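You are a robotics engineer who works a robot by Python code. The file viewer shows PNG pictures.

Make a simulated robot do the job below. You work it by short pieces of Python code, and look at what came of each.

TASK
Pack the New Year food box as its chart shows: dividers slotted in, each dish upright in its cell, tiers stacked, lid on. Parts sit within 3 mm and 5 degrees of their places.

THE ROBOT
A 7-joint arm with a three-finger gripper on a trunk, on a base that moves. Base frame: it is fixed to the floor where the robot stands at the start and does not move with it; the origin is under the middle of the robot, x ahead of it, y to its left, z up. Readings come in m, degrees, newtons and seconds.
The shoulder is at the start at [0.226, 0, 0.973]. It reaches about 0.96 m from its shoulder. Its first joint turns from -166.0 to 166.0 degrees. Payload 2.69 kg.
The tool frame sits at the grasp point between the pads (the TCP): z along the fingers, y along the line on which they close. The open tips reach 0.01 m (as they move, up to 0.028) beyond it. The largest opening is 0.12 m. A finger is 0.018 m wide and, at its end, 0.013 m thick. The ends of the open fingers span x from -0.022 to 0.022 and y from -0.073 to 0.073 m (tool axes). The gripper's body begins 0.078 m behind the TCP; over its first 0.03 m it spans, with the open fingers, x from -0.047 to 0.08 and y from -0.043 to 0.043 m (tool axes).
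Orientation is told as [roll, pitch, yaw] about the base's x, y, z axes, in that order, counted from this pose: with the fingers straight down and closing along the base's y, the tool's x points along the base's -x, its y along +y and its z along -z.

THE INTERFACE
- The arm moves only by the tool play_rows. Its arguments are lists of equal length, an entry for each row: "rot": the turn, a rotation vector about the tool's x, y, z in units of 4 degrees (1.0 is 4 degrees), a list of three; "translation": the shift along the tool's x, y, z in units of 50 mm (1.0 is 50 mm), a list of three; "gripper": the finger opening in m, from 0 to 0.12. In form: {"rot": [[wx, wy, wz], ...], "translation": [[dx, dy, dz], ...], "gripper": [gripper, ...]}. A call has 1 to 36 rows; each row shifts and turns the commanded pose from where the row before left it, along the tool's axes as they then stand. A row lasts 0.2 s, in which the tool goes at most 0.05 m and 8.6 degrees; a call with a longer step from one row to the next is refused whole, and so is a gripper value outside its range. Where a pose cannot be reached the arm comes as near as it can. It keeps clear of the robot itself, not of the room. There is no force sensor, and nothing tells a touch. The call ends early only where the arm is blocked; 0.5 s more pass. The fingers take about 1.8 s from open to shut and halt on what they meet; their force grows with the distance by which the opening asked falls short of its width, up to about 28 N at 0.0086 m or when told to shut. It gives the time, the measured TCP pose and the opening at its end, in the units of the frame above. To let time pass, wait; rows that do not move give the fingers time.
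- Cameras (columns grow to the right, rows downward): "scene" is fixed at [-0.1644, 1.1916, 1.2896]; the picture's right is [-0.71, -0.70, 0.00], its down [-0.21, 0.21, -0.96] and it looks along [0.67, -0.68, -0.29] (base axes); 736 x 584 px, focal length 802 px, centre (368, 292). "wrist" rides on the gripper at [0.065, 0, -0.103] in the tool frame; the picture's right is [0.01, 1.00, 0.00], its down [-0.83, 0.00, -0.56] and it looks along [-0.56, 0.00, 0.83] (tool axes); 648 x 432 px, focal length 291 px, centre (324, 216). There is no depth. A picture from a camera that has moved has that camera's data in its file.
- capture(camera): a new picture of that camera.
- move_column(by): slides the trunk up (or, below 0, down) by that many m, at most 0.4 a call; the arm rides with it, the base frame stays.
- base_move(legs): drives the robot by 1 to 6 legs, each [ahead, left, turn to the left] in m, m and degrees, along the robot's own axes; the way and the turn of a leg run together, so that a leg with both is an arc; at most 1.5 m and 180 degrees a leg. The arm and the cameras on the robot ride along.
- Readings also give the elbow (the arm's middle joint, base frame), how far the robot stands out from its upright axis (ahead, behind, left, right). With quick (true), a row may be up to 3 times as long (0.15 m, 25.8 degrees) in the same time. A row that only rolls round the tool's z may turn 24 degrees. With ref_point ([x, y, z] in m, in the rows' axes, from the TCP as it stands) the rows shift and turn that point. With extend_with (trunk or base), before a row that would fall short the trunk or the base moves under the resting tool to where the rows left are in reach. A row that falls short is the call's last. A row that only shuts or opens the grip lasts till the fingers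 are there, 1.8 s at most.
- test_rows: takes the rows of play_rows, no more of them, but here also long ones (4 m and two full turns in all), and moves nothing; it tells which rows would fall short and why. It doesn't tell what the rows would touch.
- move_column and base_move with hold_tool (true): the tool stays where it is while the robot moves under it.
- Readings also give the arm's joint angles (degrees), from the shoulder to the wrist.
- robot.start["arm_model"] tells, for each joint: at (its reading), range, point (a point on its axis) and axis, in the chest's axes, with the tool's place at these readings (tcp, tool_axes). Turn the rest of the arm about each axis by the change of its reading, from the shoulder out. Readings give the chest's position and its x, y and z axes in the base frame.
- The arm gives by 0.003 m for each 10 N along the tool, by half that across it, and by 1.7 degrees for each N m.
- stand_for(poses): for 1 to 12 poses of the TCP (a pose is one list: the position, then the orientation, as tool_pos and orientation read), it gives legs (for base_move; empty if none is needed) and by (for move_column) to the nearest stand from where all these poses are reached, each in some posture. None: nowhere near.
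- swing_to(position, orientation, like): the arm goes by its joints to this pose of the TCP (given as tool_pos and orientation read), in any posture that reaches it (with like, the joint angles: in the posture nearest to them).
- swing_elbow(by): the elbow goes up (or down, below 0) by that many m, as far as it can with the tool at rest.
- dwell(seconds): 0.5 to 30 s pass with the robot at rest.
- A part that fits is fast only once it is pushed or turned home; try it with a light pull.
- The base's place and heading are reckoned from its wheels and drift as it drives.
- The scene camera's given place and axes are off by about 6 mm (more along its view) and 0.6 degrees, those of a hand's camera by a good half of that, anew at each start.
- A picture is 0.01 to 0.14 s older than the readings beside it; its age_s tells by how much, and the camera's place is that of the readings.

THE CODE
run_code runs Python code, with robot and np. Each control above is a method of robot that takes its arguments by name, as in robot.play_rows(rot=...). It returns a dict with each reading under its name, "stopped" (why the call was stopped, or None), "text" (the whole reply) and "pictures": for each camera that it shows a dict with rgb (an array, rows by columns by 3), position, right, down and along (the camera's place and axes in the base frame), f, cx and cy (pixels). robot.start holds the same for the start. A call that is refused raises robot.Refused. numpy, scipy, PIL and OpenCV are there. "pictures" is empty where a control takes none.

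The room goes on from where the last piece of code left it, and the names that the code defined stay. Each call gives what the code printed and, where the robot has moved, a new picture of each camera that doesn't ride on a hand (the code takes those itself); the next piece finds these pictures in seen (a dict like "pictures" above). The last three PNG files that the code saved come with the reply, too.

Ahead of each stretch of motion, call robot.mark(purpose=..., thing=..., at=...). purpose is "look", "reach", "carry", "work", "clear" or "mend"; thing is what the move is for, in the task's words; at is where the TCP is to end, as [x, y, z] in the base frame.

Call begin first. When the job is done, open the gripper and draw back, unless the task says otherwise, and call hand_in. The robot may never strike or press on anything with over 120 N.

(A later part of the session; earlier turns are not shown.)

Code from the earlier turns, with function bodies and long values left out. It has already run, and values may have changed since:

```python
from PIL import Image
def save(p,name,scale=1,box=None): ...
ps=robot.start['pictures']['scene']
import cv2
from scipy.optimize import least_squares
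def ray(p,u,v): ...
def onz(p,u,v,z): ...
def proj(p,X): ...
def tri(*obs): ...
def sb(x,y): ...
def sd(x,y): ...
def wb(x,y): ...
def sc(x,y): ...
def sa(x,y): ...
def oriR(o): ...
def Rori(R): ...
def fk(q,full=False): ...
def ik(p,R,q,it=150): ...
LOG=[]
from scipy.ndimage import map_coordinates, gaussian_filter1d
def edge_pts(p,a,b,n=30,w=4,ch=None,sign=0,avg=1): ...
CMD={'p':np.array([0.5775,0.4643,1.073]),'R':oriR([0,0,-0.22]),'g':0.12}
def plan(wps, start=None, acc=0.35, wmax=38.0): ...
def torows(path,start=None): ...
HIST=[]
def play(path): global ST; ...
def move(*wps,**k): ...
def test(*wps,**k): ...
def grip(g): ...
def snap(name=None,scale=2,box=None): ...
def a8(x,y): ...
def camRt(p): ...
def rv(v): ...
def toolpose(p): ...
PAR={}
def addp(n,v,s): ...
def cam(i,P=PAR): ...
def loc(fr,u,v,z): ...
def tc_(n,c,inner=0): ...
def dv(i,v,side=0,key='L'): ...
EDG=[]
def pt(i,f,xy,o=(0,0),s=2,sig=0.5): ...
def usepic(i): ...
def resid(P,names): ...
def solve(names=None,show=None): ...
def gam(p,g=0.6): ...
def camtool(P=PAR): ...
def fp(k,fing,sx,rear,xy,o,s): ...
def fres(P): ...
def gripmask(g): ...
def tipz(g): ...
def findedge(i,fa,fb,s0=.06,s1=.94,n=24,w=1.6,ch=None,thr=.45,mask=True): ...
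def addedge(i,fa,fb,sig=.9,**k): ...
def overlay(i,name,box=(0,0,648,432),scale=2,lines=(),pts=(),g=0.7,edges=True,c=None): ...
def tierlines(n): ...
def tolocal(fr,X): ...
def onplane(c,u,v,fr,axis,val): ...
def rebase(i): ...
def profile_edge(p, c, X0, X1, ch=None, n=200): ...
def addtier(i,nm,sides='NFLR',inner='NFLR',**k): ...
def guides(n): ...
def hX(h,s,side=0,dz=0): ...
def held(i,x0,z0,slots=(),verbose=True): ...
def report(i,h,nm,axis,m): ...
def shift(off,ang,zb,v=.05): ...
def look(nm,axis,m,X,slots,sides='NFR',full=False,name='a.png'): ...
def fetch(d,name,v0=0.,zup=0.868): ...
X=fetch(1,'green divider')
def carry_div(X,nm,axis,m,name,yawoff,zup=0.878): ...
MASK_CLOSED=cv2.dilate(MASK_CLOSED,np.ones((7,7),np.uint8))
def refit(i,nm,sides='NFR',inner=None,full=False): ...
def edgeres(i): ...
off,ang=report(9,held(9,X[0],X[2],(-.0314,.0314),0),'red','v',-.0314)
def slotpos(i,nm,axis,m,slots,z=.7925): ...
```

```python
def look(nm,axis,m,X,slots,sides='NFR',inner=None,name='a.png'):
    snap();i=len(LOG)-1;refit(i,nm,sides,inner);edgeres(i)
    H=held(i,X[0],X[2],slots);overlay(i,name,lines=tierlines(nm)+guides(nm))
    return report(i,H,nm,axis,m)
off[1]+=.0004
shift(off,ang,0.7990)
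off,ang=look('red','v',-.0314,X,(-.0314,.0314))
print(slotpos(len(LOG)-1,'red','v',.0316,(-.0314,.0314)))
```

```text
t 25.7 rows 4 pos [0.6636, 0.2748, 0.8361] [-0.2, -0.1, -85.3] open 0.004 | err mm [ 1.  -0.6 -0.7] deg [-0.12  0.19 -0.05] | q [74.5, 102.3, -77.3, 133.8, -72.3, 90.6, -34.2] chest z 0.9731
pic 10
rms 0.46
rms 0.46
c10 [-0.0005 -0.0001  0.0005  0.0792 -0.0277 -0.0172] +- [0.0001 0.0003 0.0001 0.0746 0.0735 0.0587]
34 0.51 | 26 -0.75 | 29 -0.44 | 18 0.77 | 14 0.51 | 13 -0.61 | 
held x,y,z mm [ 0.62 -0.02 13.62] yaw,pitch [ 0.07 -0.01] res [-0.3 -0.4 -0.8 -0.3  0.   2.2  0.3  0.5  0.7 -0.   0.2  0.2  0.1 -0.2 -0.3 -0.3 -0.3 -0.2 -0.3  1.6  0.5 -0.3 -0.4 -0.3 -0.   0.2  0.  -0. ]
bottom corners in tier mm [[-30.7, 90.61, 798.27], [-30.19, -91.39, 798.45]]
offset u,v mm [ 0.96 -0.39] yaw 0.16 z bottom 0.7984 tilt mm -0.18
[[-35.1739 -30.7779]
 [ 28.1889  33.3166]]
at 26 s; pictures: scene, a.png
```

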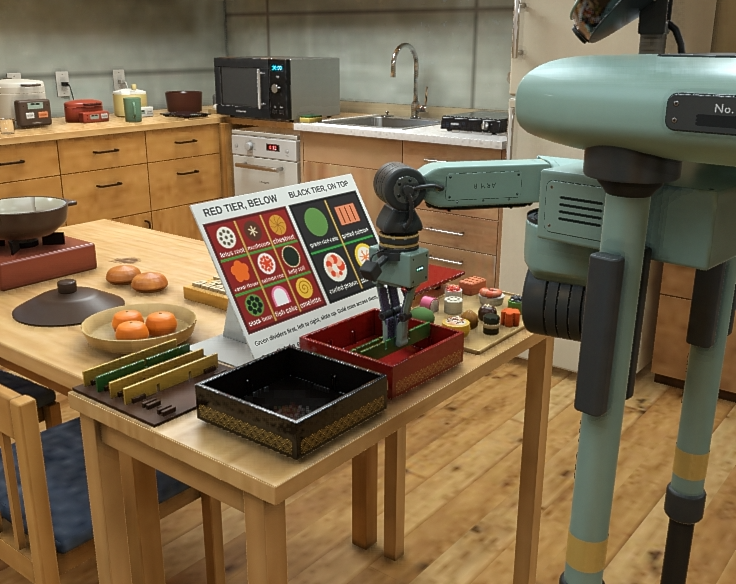

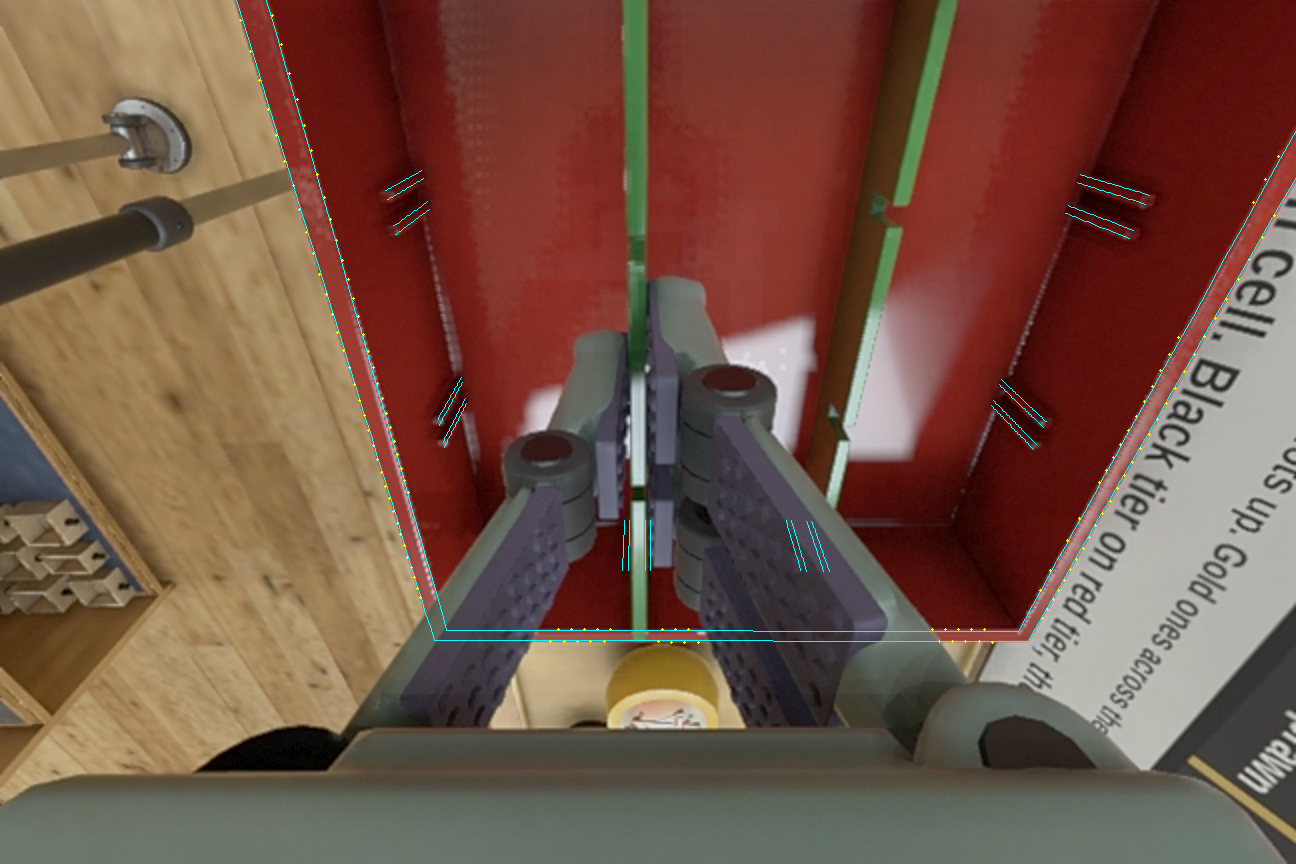

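```python
off[1]+=.0005
shift(off*[.8,.8,1],ang*.7,0.789,v=.025)
off,ang=look('red','v',-.0314,X,(-.0314,.0314))
save(gam(LOG[-1],.6),'b.png',8,(280,250,360,365))
```

```text
t 26.6 rows 3 pos [0.6623, 0.2742, 0.8257] [-0.2, -0.1, -85.3] open 0.004 | err mm [ 0.5 -1.1 -1.7] deg [-0.12  0.19  0.06] | q [74.5, 101.7, -78.7, 134.4, -73.8, 89.8, -33.9] chest z 0.9731
pic 11
rms 0.46
rms 0.46
c11 [-0.0002  0.0008 -0.0002  0.0903 -0.0605 -0.0103] +- [0.0001 0.0003 0.0001 0.0822 0.0783 0.0608]
30 0.54 | 21 -0.88 | 21 -0.41 | 20 0.54 | 14 0.28 | 15 -0.0 | 
held x,y,z mm [ 1.01 -0.03 13.66] yaw,pitch [ 0.16 -0.05] res [-0.7 -0.7  0.1  1.1  2.   0.2  0.1 -0.9  0.2  0.1 -0.7 -0.1 -0.2 -0.2  0.2  0.2  0.1  0.1  0.2  0.7 -0.5  2.5 -2.1  0.4 -0.   0.3  0.1 -0.2]
bottom corners in tier mm [[-31.41, 91.26, 788.0], [-31.09, -90.75, 787.97]]
offset u,v mm [0.15 0.26] yaw 0.1 z bottom 0.788 tilt mm 0.03
at 27 s; pictures: scene, a.png, b.png
```

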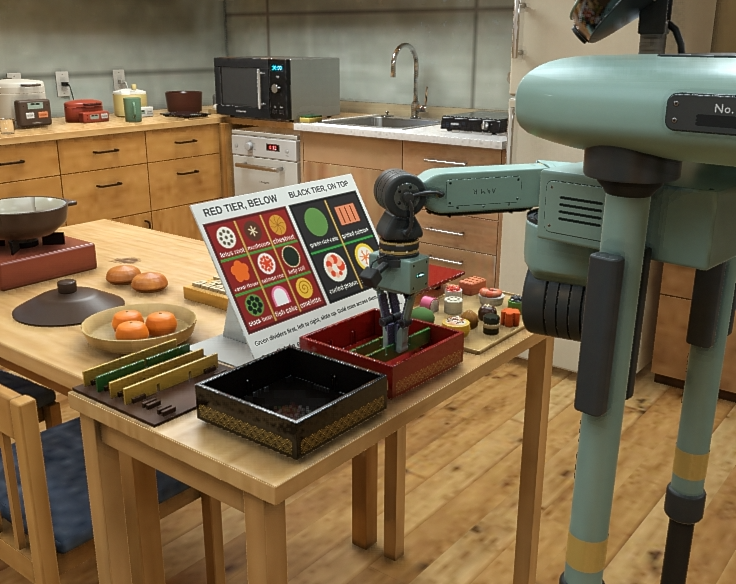

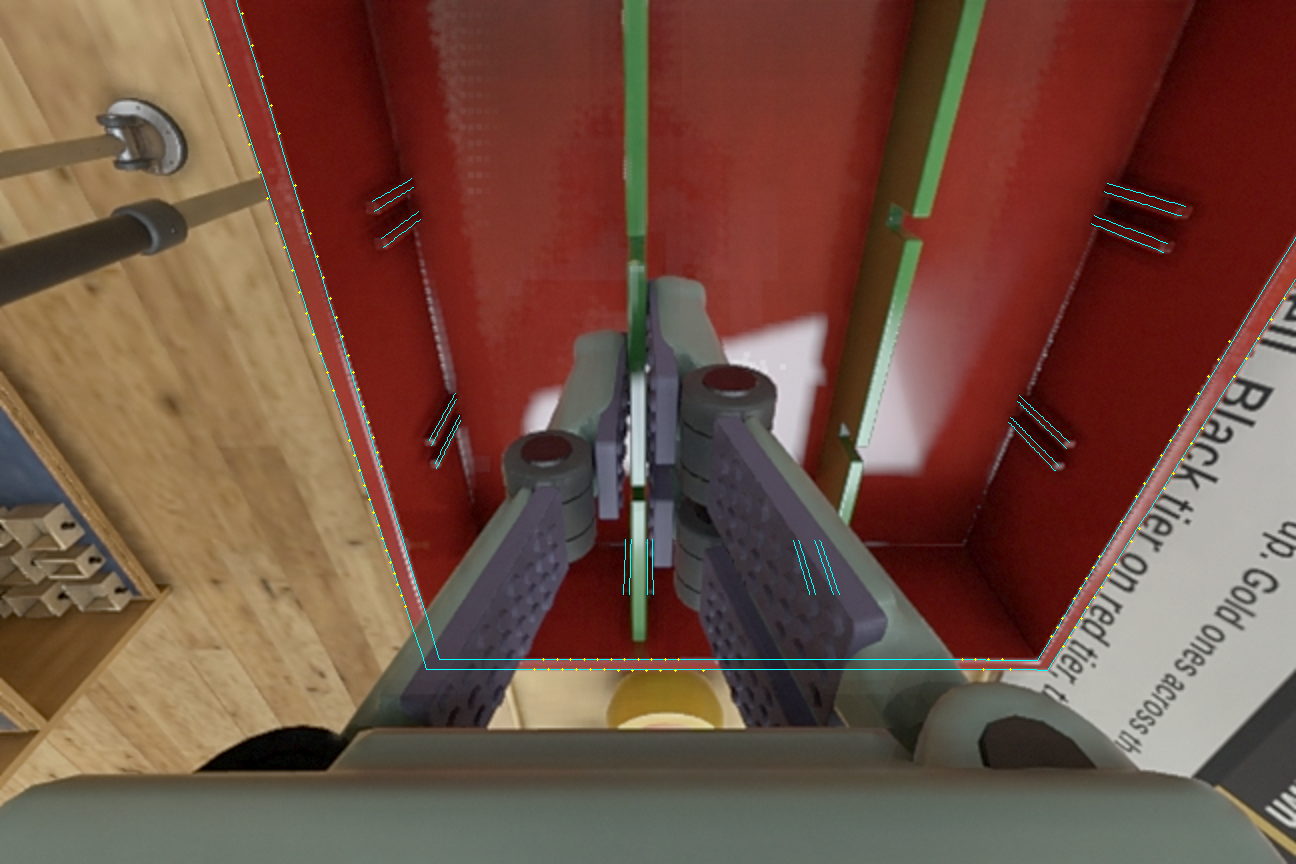

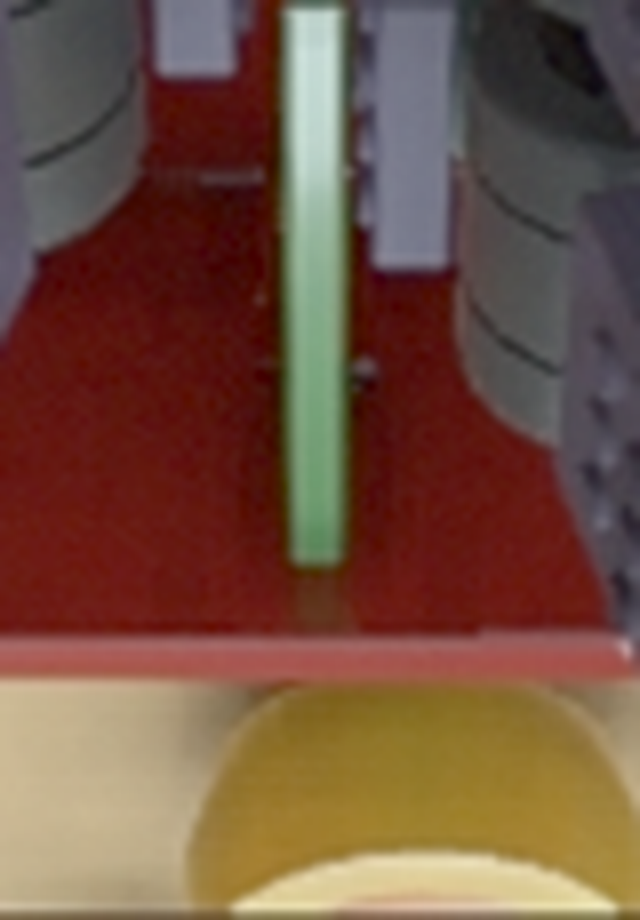

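```python
sp=slotpos(11,'red','v',.0316,(-.0314,.0314));print(sp)
v1=(sp[1].mean()-31.4)/1000
off[:2]=loc([0,0,PAR['red'][2]],0.0001,np.clip(-0.00013-v1,-.0005,.0005),0)[:2];print(off)
shift(off,0,0.7685,v=.035)
off,ang=look('red','v',-.0314,X,(-.0314,.0314),sides='NF')
print(slotpos(12,'red','v',.0316,(-.0314,.0314)),slotpos(12,'red','v',-.0314,(-.0314,.0314),z=off[2]+.024))
```

```text
[[-35.1457 -30.8623]
 [ 28.2452  33.4291]]
[0.0001 0.0004 0.788 ]
t 27.7 rows 4 pos [0.6631, 0.2751, 0.8078] [-0.2, -0.1, -85.3] open 0.004 | err mm [ 1.4  0.3 -0.2] deg [-0.12  0.19  0.06] | q [74.4, 100.6, -81.5, 135.2, -76.5, 88.5, -33.6] chest z 0.9732
pic 12
rms 0.47
rms 0.47
c12 [-0.     -0.     -0.0002  0.0539 -0.013   0.0294] +- [0.0001 0.0004 0.0001 0.0759 0.0761 0.0671]
25 0.75 | 20 -0.9 | 16 -0.61 | 21 0.44 | 
held x,y,z mm [ 0.61 -0.05 13.77] yaw,pitch [ 0.14 -0.18] res [-0.3 -0.7 -0.3  0.4  1.4  1.  -0.6 -0.2  0.1  0.1 -0.   0.2  0.   0.1  0.2  0.3 -0.4 -1.1  0.4  1.2  0.1 -0.4 -0.7 -0.3 -0.   0.7  0.1 -0.9]
bottom corners in tier mm [[-31.61, 90.56, 770.16], [-31.19, -91.44, 769.93]]
offset u,v mm [-0.   -0.44] yaw 0.13 z bottom 0.77 tilt mm 0.23
[[-34.8925 -29.1739]
 [ 28.5829  33.6543]] [[-34.1889 -28.7236]
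 [ 27.9075  33.8231]]
at 28 s; pictures: scene, a.png
```

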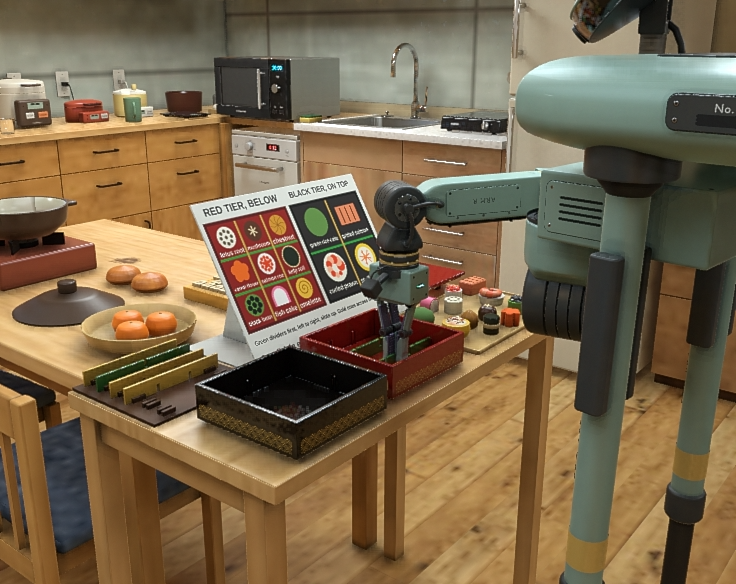

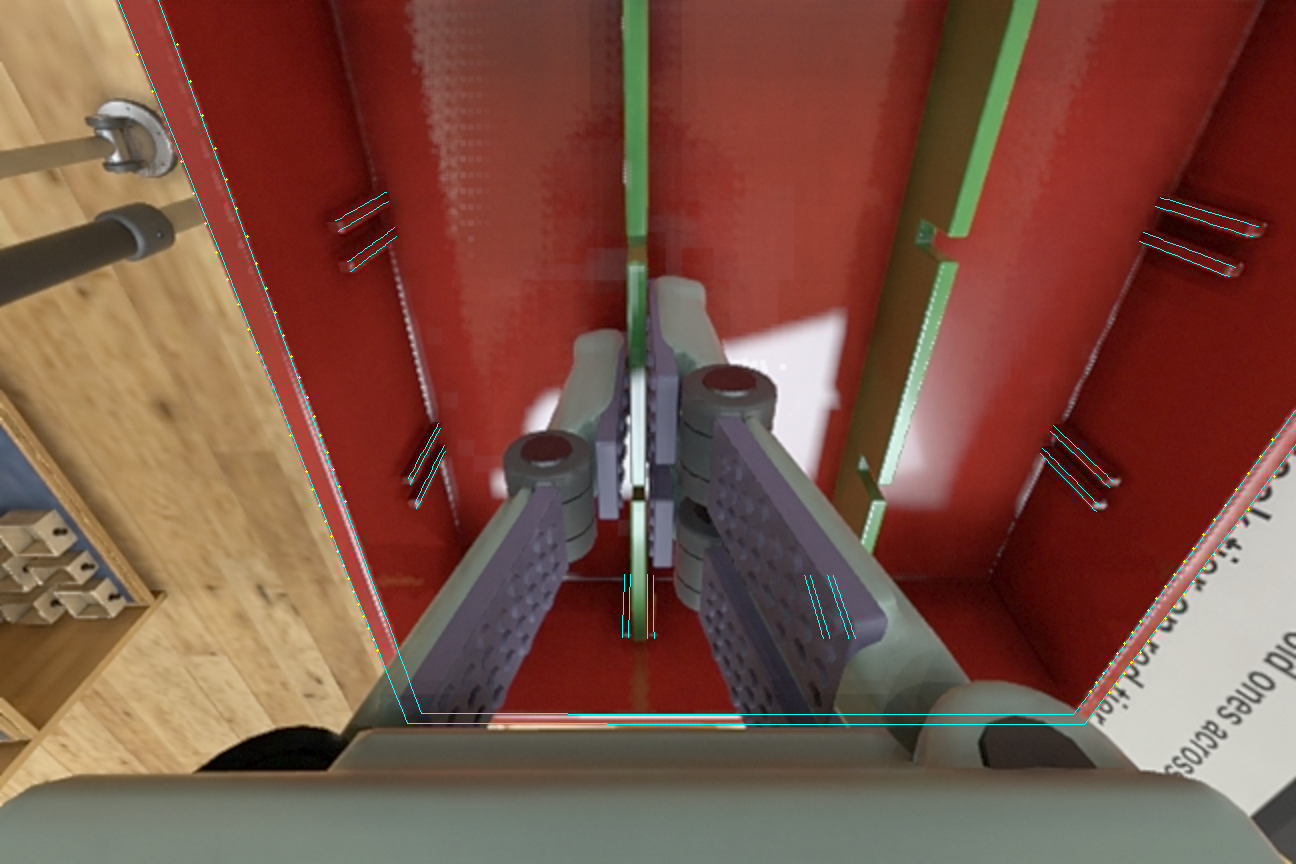

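```python
LEFT=[2,3,4,5]
def fetch(d,name,v0=0.,zup=0.868):
    p0=CMD['p'].copy()
    robot.mark(purpose='clear',thing='divider',at=[p0[0],p0[1],zup])
    grip(0.018)
    rk=PAR['rack'];g=dv(d,0)(PAR);g=loc([g[0],g[1],rk[2]],0,v0,0.8035)
    robot.mark(purpose='reach',thing=name,at=g.tolist())
    wp=[dict(p=[p0[0],p0[1],zup],v=.12,r=.025)]
    if g[0]>.85 and p0[1]<.42: wp.append(dict(p=[.775,.51,zup+.004],o=[0,0,(Rori(CMD['R'])[2]*.25+.75*(rk[2]-90))],v=.22,r=.08))
    move(*wp,dict(p=[g[0],g[1],zup],o=[0,0,rk[2]-90],v=.22,r=.025),dict(p=g+[0,0,.025],v=.1,r=.005),dict(p=g,v=.06))
    snap();i=len(LOG)-1;usepic(i)
    for k in range(2):
        EDG[:]=[e for e in EDG if e[0]!=i]
        for dd in LEFT:
            for sd_ in(-1,1): addedge(i,dv(dd,-1,sd_),dv(dd,1,sd_),w=2.5 if k==0 else 1.5,sig=1.3,n=40)
        solve(['c%d'%i],show=['c%d'%i] if k else [])
    c=cam(i);X=c['R'].T@(dv(d,0)(PAR)-c['t']);print('divider in tool mm',X*1000)
    overlay(i,'a.png',pts=[dv(dd,-1)(PAR) for dd in LEFT]);LEFT.remove(d)
    return X
g=dv(4,0)(PAR);p0=CMD['p']
test(dict(p=[p0[0],p0[1],.868]),dict(p=[.775,.51,.872]),dict(p=[g[0],g[1],.868],o=[0,0,-83.7]),dict(p=[g[0],g[1],.8035]))
X=fetch(4,'green divider')
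```

```text
17 every row is in reach
t 28.3 rows 1 pos [0.6631, 0.2751, 0.8078] [-0.2, -0.1, -85.3] open 0.0179 | err mm [ 1.4  0.3 -0.2] deg [-0.12  0.19  0.06] | q [74.4, 100.7, -81.5, 135.2, -76.5, 88.5, -33.5] chest z 0.9731
t 32.4 rows 18 pos [0.9381, 0.5767, 0.8021] [0.3, -0.1, -83.8] open 0.0179 | err mm [-0.2 -2.  -1.4] deg [-0.07 -0.31 -0.05] | q [4.1, 99.9, -96.6, 56.9, -78.3, 89.9, -44.2] chest z 0.9732
pic 13
rms 0.46
rms 0.46
c13 [ 0.      0.      0.0006 -0.0124  0.0436  0.0318] +- [0.0001 0.0004 0.0001 0.0757 0.082  0.0548]
divider in tool mm [ 1.6203  0.6147 12.5338]
at 32 s; pictures: scene, a.png
```

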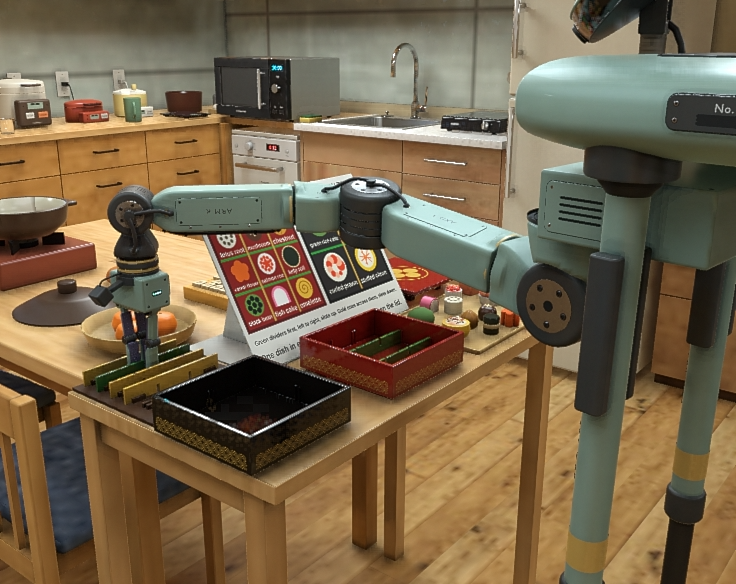

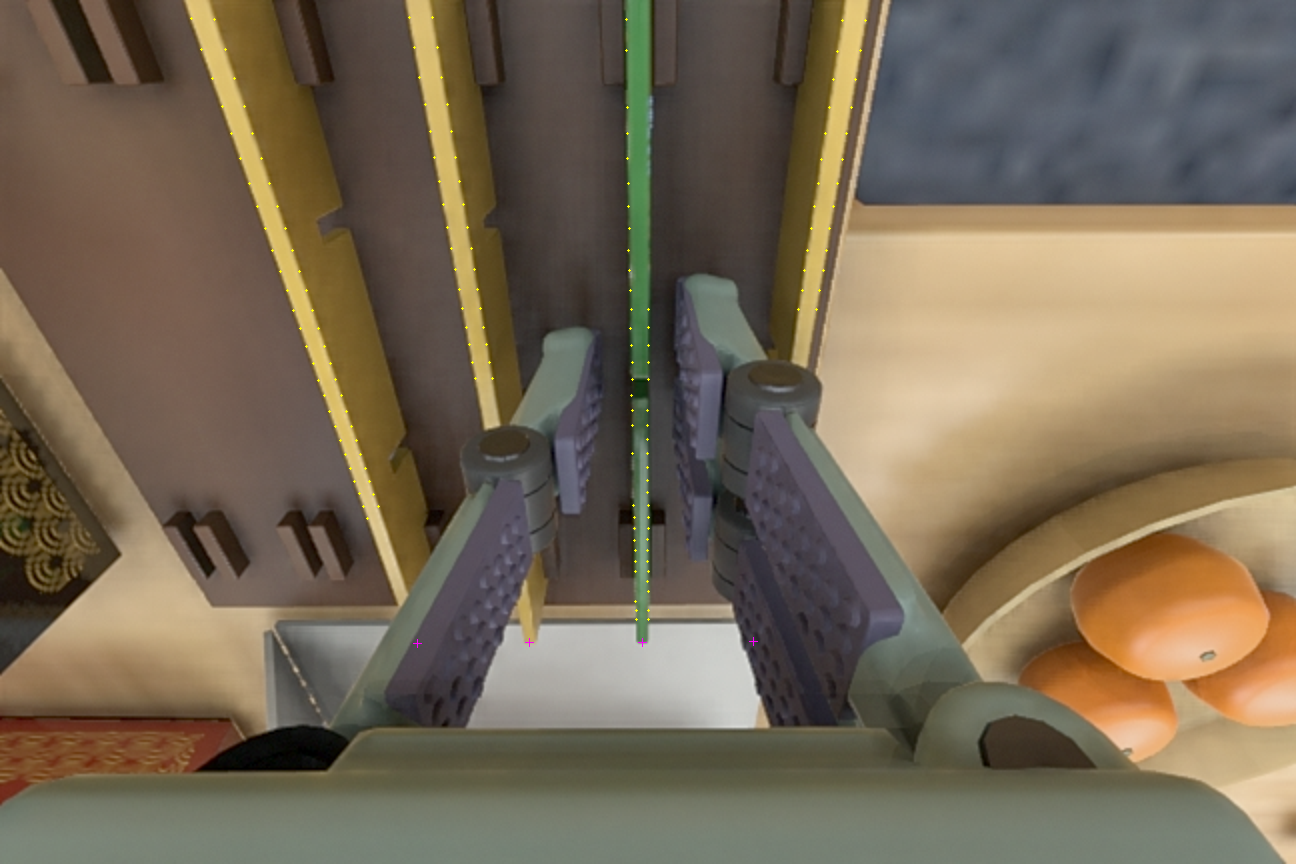

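```python
st=dict(p=HIST[-2][0],R=oriR(HIST[-2][1]),g=.018);p0=st['p'];zup=.868;g=CMD['p'];rk=PAR['rack']
pa=plan([dict(p=[p0[0],p0[1],zup],v=.12,r=.025),dict(p=[.775,.51,zup+.004],o=[0,0,-84],v=.22,r=.08),dict(p=[g[0],g[1],zup],o=[0,0,rk[2]-90],v=.22,r=.025),dict(p=g+[0,0,.025],v=.1,r=.005),dict(p=g,v=.06)],start=st)
for q in pa: print(q[0],end=' ')
s1=seen['scene']
save(s1,'a.png',4,(130,300,480,490))
# calibrate the scene camera on the known tiers (first picture)
obs=[(tc_('red','NL'),sd(853,305)),(tc_('red','FL'),sd(483,188)),(tc_('red','FR'),sd(780,72)),(tc_('red','NR'),sd(1135,170)),(tc_('blk','NL'),sd(466,530)),(tc_('blk','NR'),sd(828,342)),(tc_('blk','FL'),sd(65,382)),(tc_('blk','FR'),sd(440,225)),
 (dv(5,1),sc(138,312)),(dv(5,-1),sc(697,113)),(dv(1,1),sc(473,447)),(dv(1,-1),sc(1030,230)),(dv(0,1),sc(565,488)),(dv(3,-1),sc(859,173))]
XS=np.array([f(PAR) for f,o in obs]);US=np.array([o[1:] for f,o in obs])
def scam(x,p=ps):
    R=rv(x[3:]);return dict(position=np.array(ps['position'])+x[:3],right=R@ps['right'],down=R@ps['down'],along=R@ps['along'],f=ps['f'],cx=ps['cx'],cy=ps['cy'],rgb=p['rgb'])
s=least_squares(lambda x:np.r_[(proj(scam(x),XS)-US).ravel()/.4,x[:3]/.008,x[3:]/.6],np.zeros(6),x_scale=[.01]*3+[1]*3);SX=s.x;print('\n',SX,(s.fun[:-6]*.4).round(1))
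```

```text
[0.6617 0.2748 0.8143] [0.6617 0.2748 0.8332] [0.6629 0.2773 0.8568] [0.676  0.3045 0.8685] [0.6942 0.3423 0.8691] [0.7124 0.3801 0.8698] [0.7306 0.4179 0.8704] [0.7496 0.4553 0.871 ] [0.7743 0.4891 0.8713] [0.8056 0.517  0.871 ] [0.8418 0.538  0.8704] [0.8804 0.5543 0.8694] [0.9174 0.5699 0.8685] [0.9379 0.5785 0.8555] [0.9383 0.5787 0.836 ] [0.9383 0.5787 0.8212] [0.9383 0.5787 0.8098] [0.9383 0.5787 0.8035] 
 [ 0.0043  0.0027 -0.0062  0.1672  0.3369 -0.4318] [-0.3  0.4 -0.8  0.2 -0.3  0.5  0.7 -0.2  0.1  0.4  0.3 -0.2 -0.8 -1.  -0.3 -0.8  0.5 -0.2  0.   0.5  0.4  0.6  0.3 -0.2  0.2  0.2 -0.1 -0.4]
at 32 s; pictures: a.png
```

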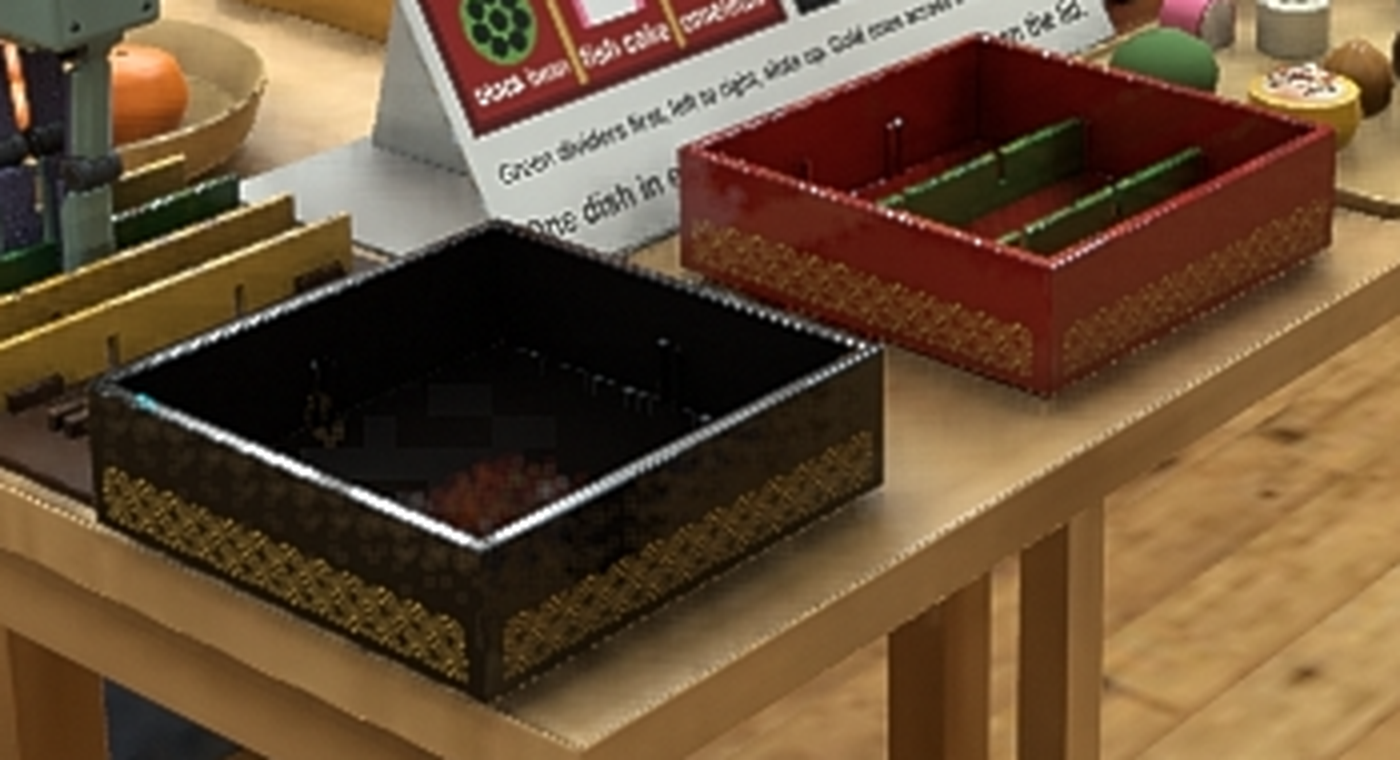

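```python
cs=scam(SX,s1);BLK0=PAR['blk'].copy()
U={'NL':(483,549),'NR':(885,347),'FL':(89,385),'FR':(490,220)}
def f(x):
    P=dict(PAR);P['blk']=x;return np.concatenate([proj(cs,tc_('blk',c)(P))-(np.array([130,300])+np.array(u)/4) for c,u in U.items()])
s=least_squares(f,BLK0,x_scale=[.01,.01,1]);print(BLK0,s.x,s.fun.round(1),tolocal(BLK0,np.r_[s.x[:2],0]))
BLK1=s.x
print('table NL',onz(cs,130+583/4,300+750/4,.7615),tolocal(BLK1,onz(cs,130+583/4,300+750/4,.7615)),'table FL',tolocal(BLK1,onz(cs,*sc(50,432)[1:],.7615)))
# rename the old fit's tier so that old pictures stay tied to the old place
_old=PAR['blk'].copy()
addp('blk2',BLK1,[.002,.002,.6])
d=np.abs(np.asarray(s1['rgb']).astype(float)-np.asarray(ps['rgb'])).mean(2)
Image.fromarray(np.clip(d*4,0,255).astype(np.uint8)).save('b.png')
```

```text
[0.6587 0.5052 6.3194] [0.6686 0.5703 6.3537] [ 0.5  0.3 -0.5 -0.3 -1.   0.1  1.  -0.3] [0.0171 0.0636 0.    ]
table NL [0.5236 0.6509 0.7615] [-0.1353  0.0961  0.7615] table FL [0.3145 0.0926 0.7615]
at 32 s; pictures: b.png
```

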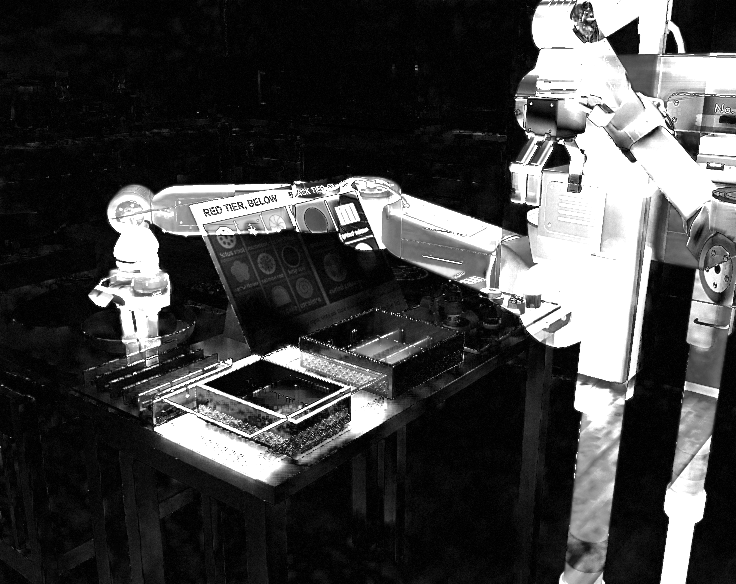

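```python
def guides(n):
    out=[]
    for m in ([-.0314,.0314] if n=='red' else [0]):
        for e in(-.0027,.0027,-.0052,.0052):
            for s in(-1,1):
                out.append((loc(PAR[n],s*.0888,m+e,.7695),loc(PAR[n],s*.0888,m+e,.795)));out.append((loc(PAR[n],m+e,s*.0888,.7695),loc(PAR[n],m+e,s*.0888,.795)))
    return out
carry_div(X,'blk2','v',0.,'green divider',-90)
snap('b.png');i=len(LOG)-1;usepic(i)
overlay(i,'a.png',lines=tierlines('blk2')+guides('blk2'),g=.5)
```

```text
t 33.3 rows 1 pos [0.9382, 0.5767, 0.8021] [0.3, -0.1, -83.7] open 0.0038 | err mm [-0.1 -2.  -1.4] deg [-0.07 -0.31  0.05] | q [4.1, 99.9, -96.6, 56.9, -78.3, 89.9, -44.2] chest z 0.9731
t 36.3 rows 13 pos [0.6695, 0.5672, 0.8594] [0.3, -0.1, -83.8] open 0.0038 | err mm [ 0.7 -1.5 -0.6] deg [-0.07 -0.31 -0.15] | q [22.9, 108.7, -82.4, 115.7, -70.1, 88.6, -2.5] chest z 0.9704
pic 14
at 36 s; pictures: scene, b.png, a.png
```

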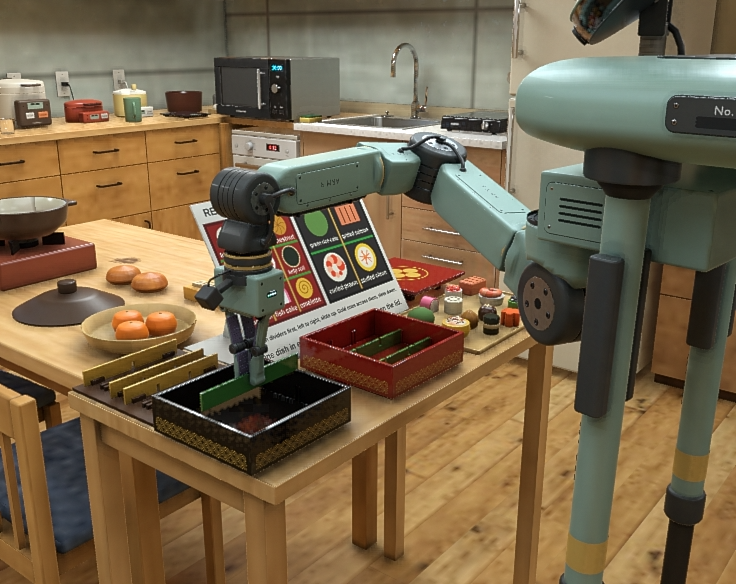

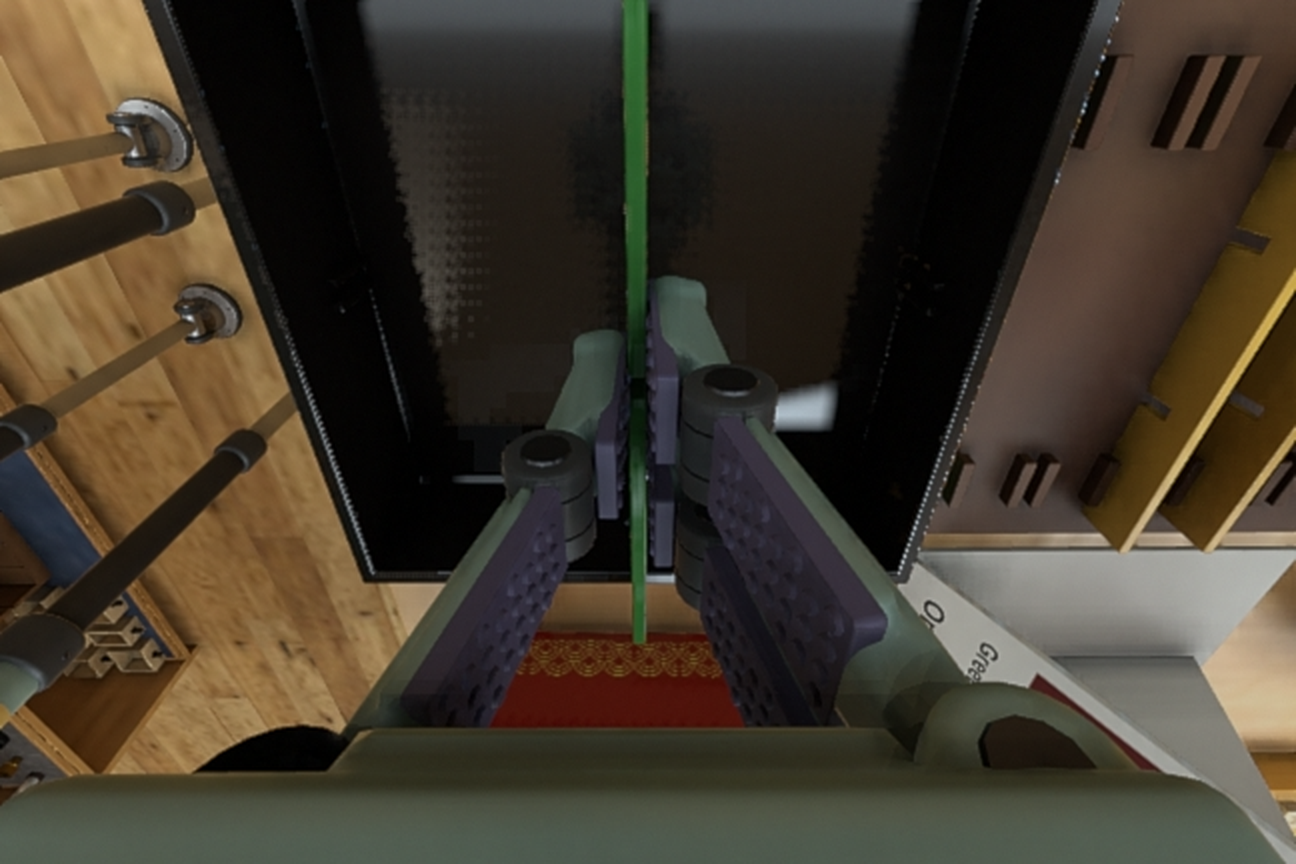

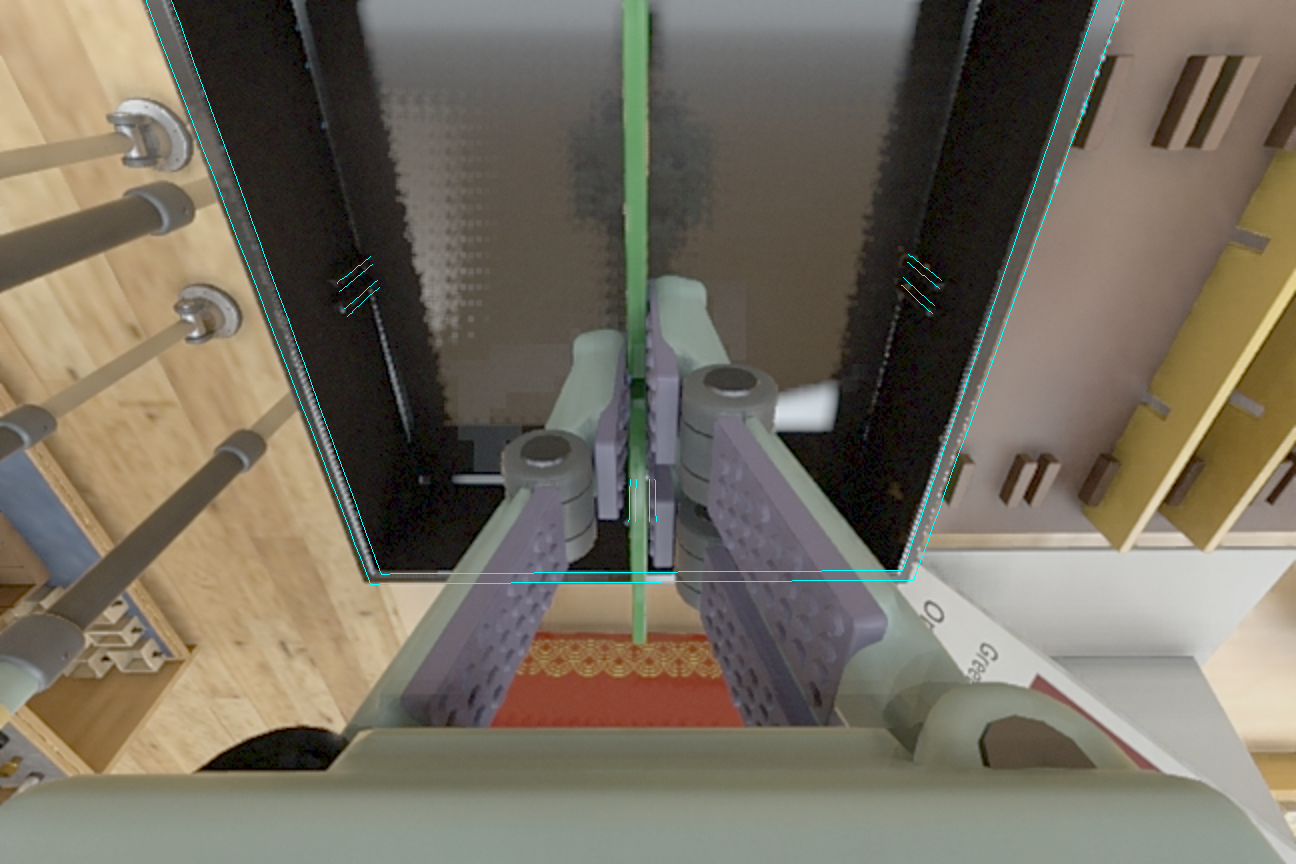

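```python
LOG[14]['mask']=MASK_CLOSED
for k in range(3):
    EDG[:]=[e for e in EDG if e[0]!=14];addtier(14,'blk2','NFR','NFR' if k else '',w=3.5 if k==0 else 1.6,n=40,sig=1.1)
    for dd in(2,3):
        for sd_ in(-1,1): addedge(14,dv(dd,-1,sd_),dv(dd,1,sd_),w=1.5,sig=1.3,n=40)
    solve(['c14','blk2'],show=['c14','blk2'] if k==2 else [])
edgeres(14)
H=held(14,X[0],X[2],(0,));off,ang=report(14,H,'blk2','v',0)
overlay(14,'a.png',lines=tierlines('blk2')+guides('blk2'),g=.5)
overlay(14,'b.png',box=(160,220,480,310),scale=4,lines=guides('blk2'),g=.4)
```

```text
rms 0.45
rms 0.45
rms 0.45
c14 [ 0.0002  0.     -0.0003 -0.0365 -0.0632  0.0171] +- [0.0003 0.0004 0.0001 0.0696 0.0591 0.0774]
blk2 [0.6679 0.5704 5.802 ] +- [0.0003 0.0006 0.1189]
35 0.37 | 26 -0.48 | 21 0.38 | 27 -0.3 | 6 0.46 | 6 -0.44 | 26 -0.13 | 24 0.11 | 12 -0.09 | 10 0.04 | 
held x,y,z mm [ 1.27 -0.1  12.46] yaw,pitch [0.18 0.04] res [-0.  -0.   0.2 -1.3 -1.2  1.1  0.5  1.  -1.6 -0.4 -1.  -1.2  1.   0.5  0.4  1.2  1.5 -2.3 -0.2  0.5 -0.7 -0.6 -0.  -0.2  0.1  0.2]
bottom corners in tier mm [[0.21, 89.11, 822.11], [0.74, -92.89, 822.72]]
offset u,v mm [ 0.48 -1.89] yaw 0.17 z bottom 0.8224 tilt mm -0.61
at 36 s; pictures: a.png, b.png
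```

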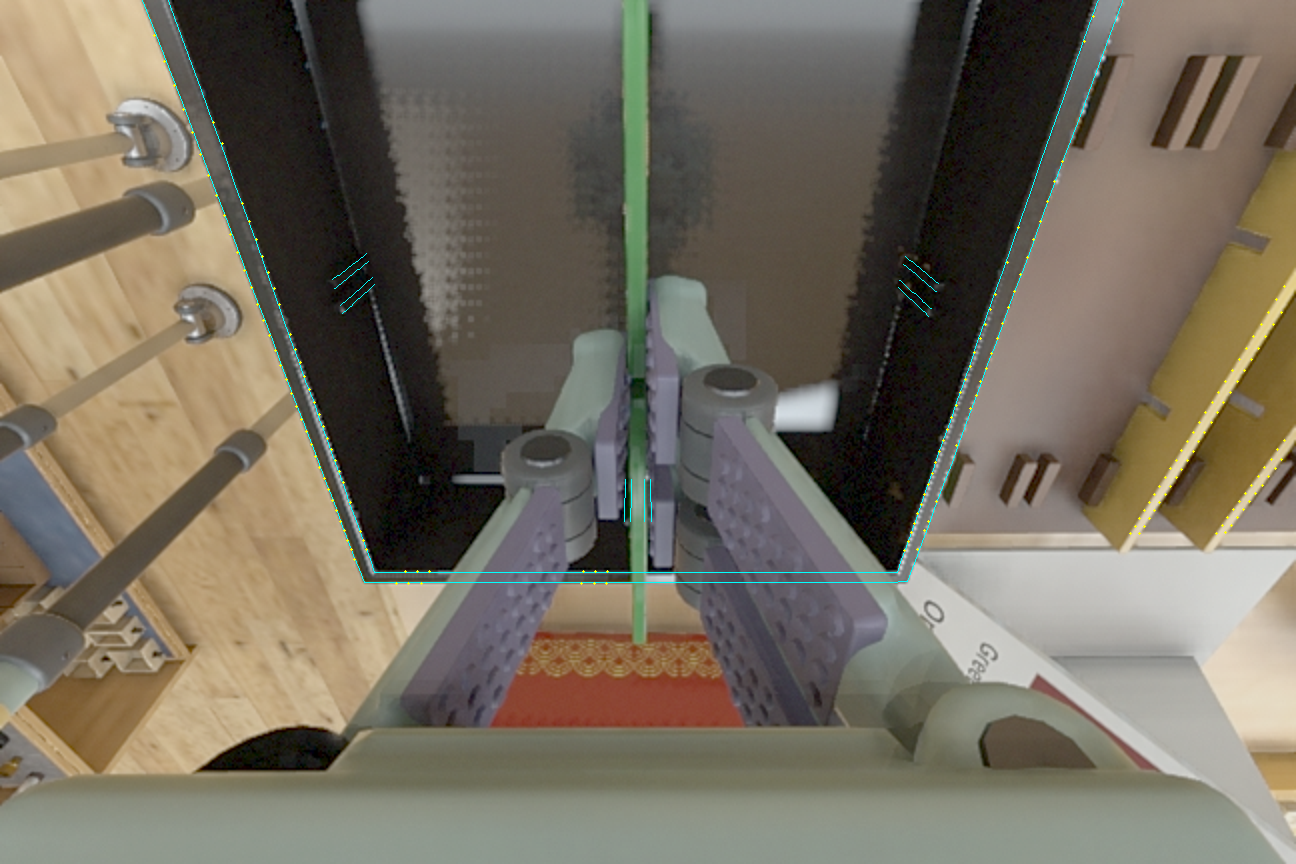

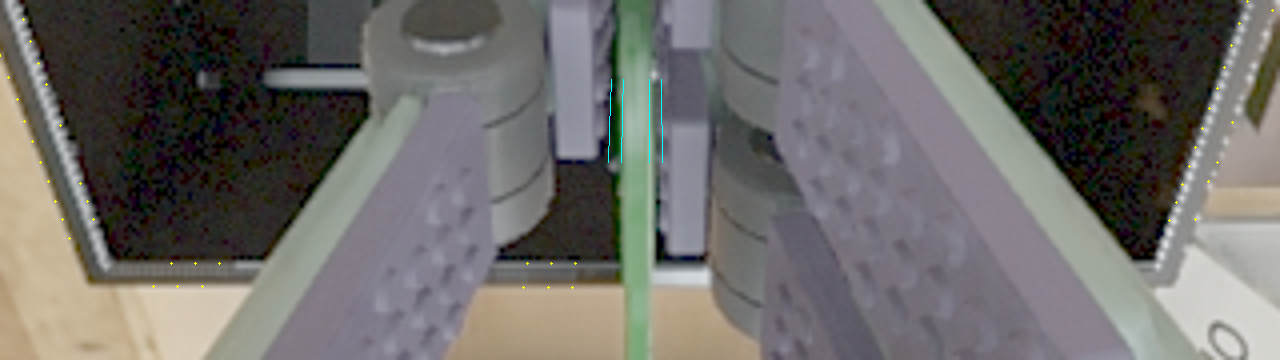

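```python
X[0]=.0014
off[1]+=.0003
shift(off,ang,0.7990,v=.04)
off,ang=look('blk2','v',0,X,(0,))
overlay(len(LOG)-1,'b.png',box=(160,240,480,340),scale=4,g=.4)
```

```text
t 37.5 rows 4 pos [0.6691, 0.5699, 0.8372] [0.2, -0.1, -83.8] open 0.0038 | err mm [ 1.  -0.4  0.6] deg [-0.08 -0.21  0.02] | q [22.3, 107.4, -84.9, 116.6, -72.4, 86.8, -1.8] chest z 0.9704
pic 15
rms 0.47
rms 0.45
c15 [ 0.0004 -0.0001 -0.0004 -0.0082 -0.0358 -0.0039] +- [0.0001 0.0003 0.0001 0.06   0.0798 0.0564]
34 0.23 | 7 -0.92 | 30 0.28 | 29 -0.33 | 7 -0.28 | 10 0.06 | 
held x,y,z mm [ 0.96 -0.07 12.65] yaw,pitch [-0.02 -0.65] res [-0.9 -0.4  1.3  2.   0.5 -0.6 -0.5 -0.5  0.6  0.4  0.9  0.5  0.  -0.7  0.2 -0.5 -0.1 -0.9  1.9 -0.3 -1.7 -0.7 -0.   0.4 -0.  -3.2]
bottom corners in tier mm [[0.0, 90.89, 800.66], [1.14, -91.11, 799.08]]
offset u,v mm [ 0.57 -0.11] yaw 0.36 z bottom 0.7999 tilt mm 1.58
at 37 s; pictures: scene, a.png, b.png
```

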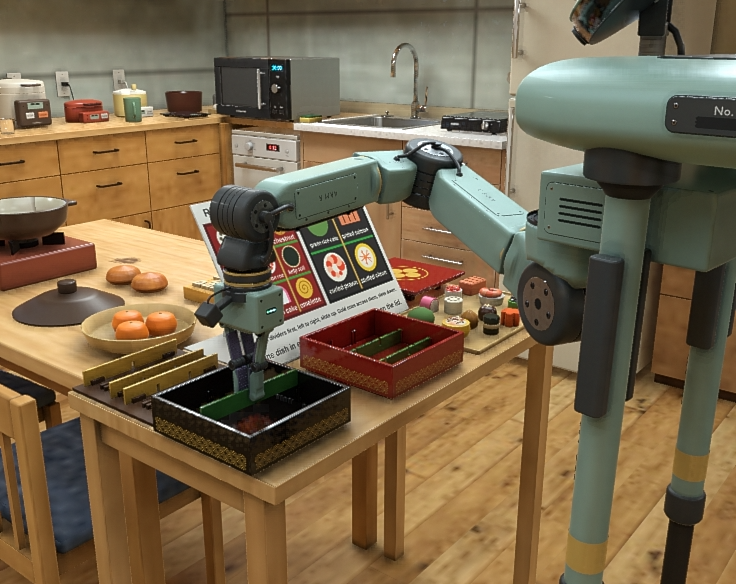

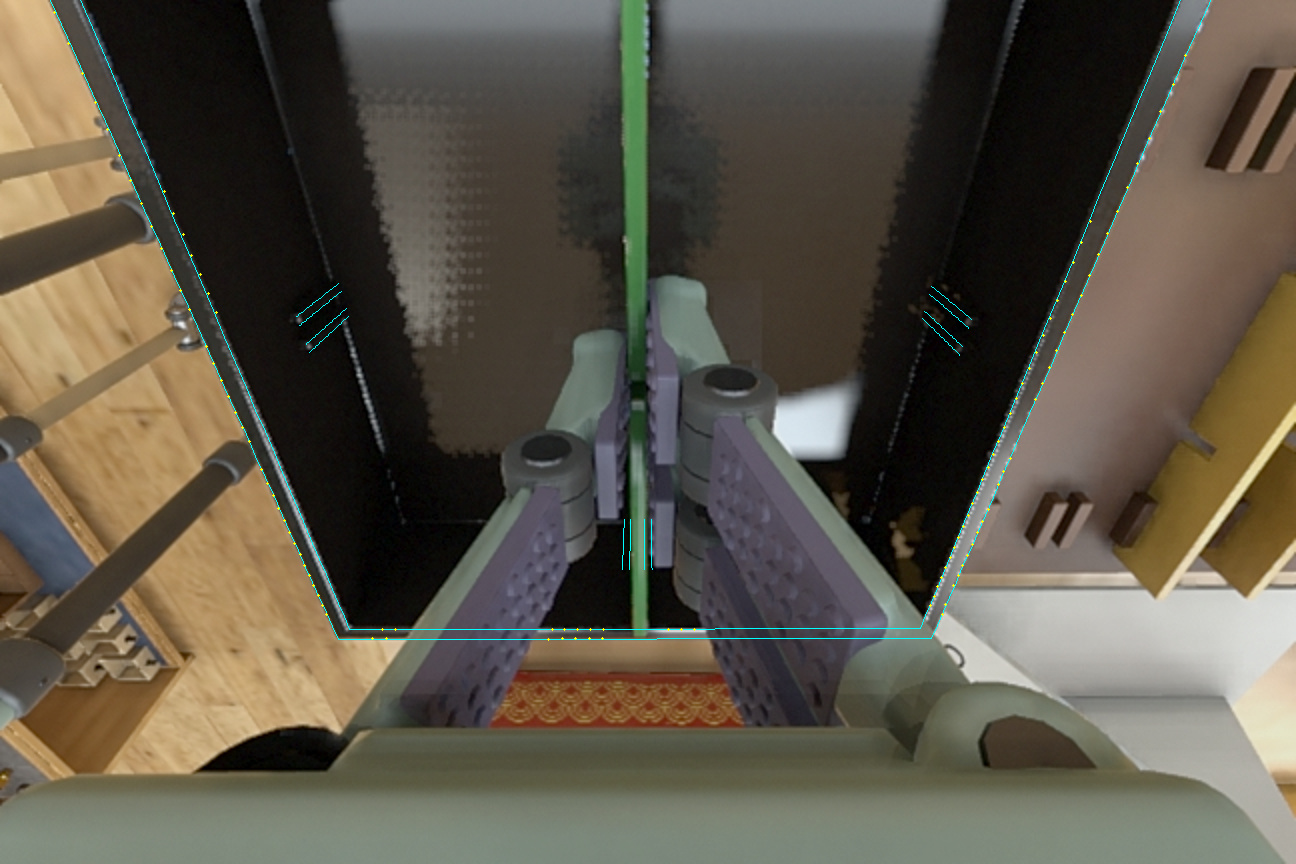

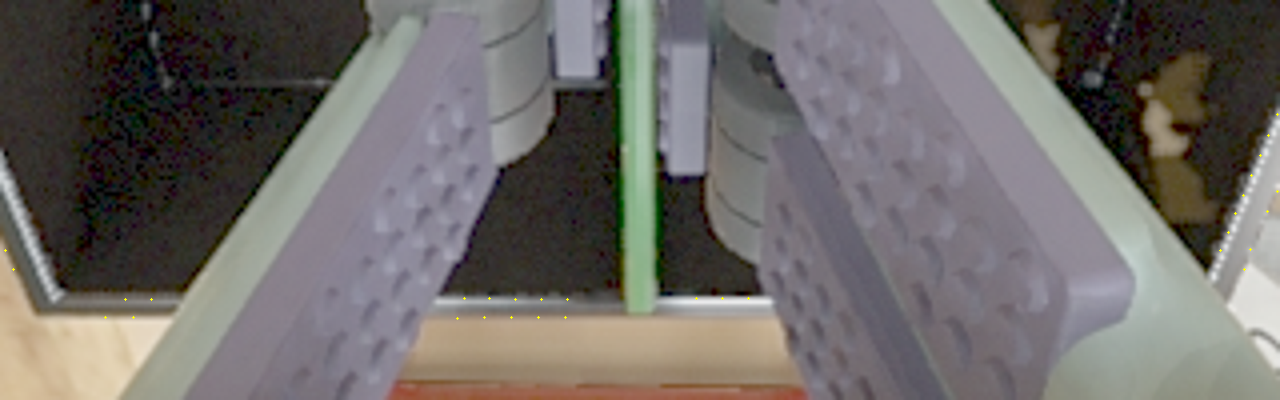

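```python
c=camtool()
def rowedge(i,v0,v1,u=319.3):
    im=np.asarray(LOG[i]['rgb']).astype(float);vs=np.arange(v0,v1,.05)
    pr=sum(np.stack([map_coordinates(im[...,j],[vs-.5,np.full_like(vs,u-.5+k)],order=1) for j in range(3)],1) for k in(-1,0,1))/3
    g=gaussian_filter1d(pr[:,1]-.5*(pr[:,0]+pr[:,2]),10,order=1,mode='nearest');return vs[np.argmin(g)].round(2),vs[np.argmax(g)].round(2)
for i in(13,14,15): print(rowedge(i,312,326),rowedge(i,184,206))
for th in(0,-1,-1.5,-2):
    h=np.array([.0013-.012*np.radians(-th),0,.0125,0,th]);print(th,[proj(c,hX(h,s))[1].round(2) for s in(-.0911,.0027,-.0027)])
save(seen['scene'],'a.png',6,(140,340,360,480))
solve(['c15','c14','blk2'])
```

```text
(np.float64(321.15), np.float64(316.5)) (np.float64(188.7), np.float64(199.35))
(np.float64(321.95), np.float64(325.9)) (np.float64(189.8), np.float64(203.9))
(np.float64(318.2), np.float64(323.85)) (np.float64(190.8), np.float64(205.05))
0 [np.float64(321.87), np.float64(188.99), np.float64(199.44)]
-1 [np.float64(319.93), np.float64(189.45), np.float64(199.78)]
-1.5 [np.float64(318.96), np.float64(189.69), np.float64(199.96)]
-2 [np.float64(318.01), np.float64(189.92), np.float64(200.13)]
rms 0.45
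c15 [ 0.0003 -0.0001 -0.0004 -0.003  -0.0329 -0.0001] +- [0.0002 0.0003 0.0001 0.0615 0.0794 0.0698]
c14 [ 0.      0.0001 -0.0003 -0.0318 -0.0795  0.0211] +- [0.0003 0.0003 0.0001 0.0669 0.0563 0.0685]
blk2 [0.6678 0.5705 5.8101] +- [0.0002 0.0004 0.0818]
at 37 s; pictures: a.png
```

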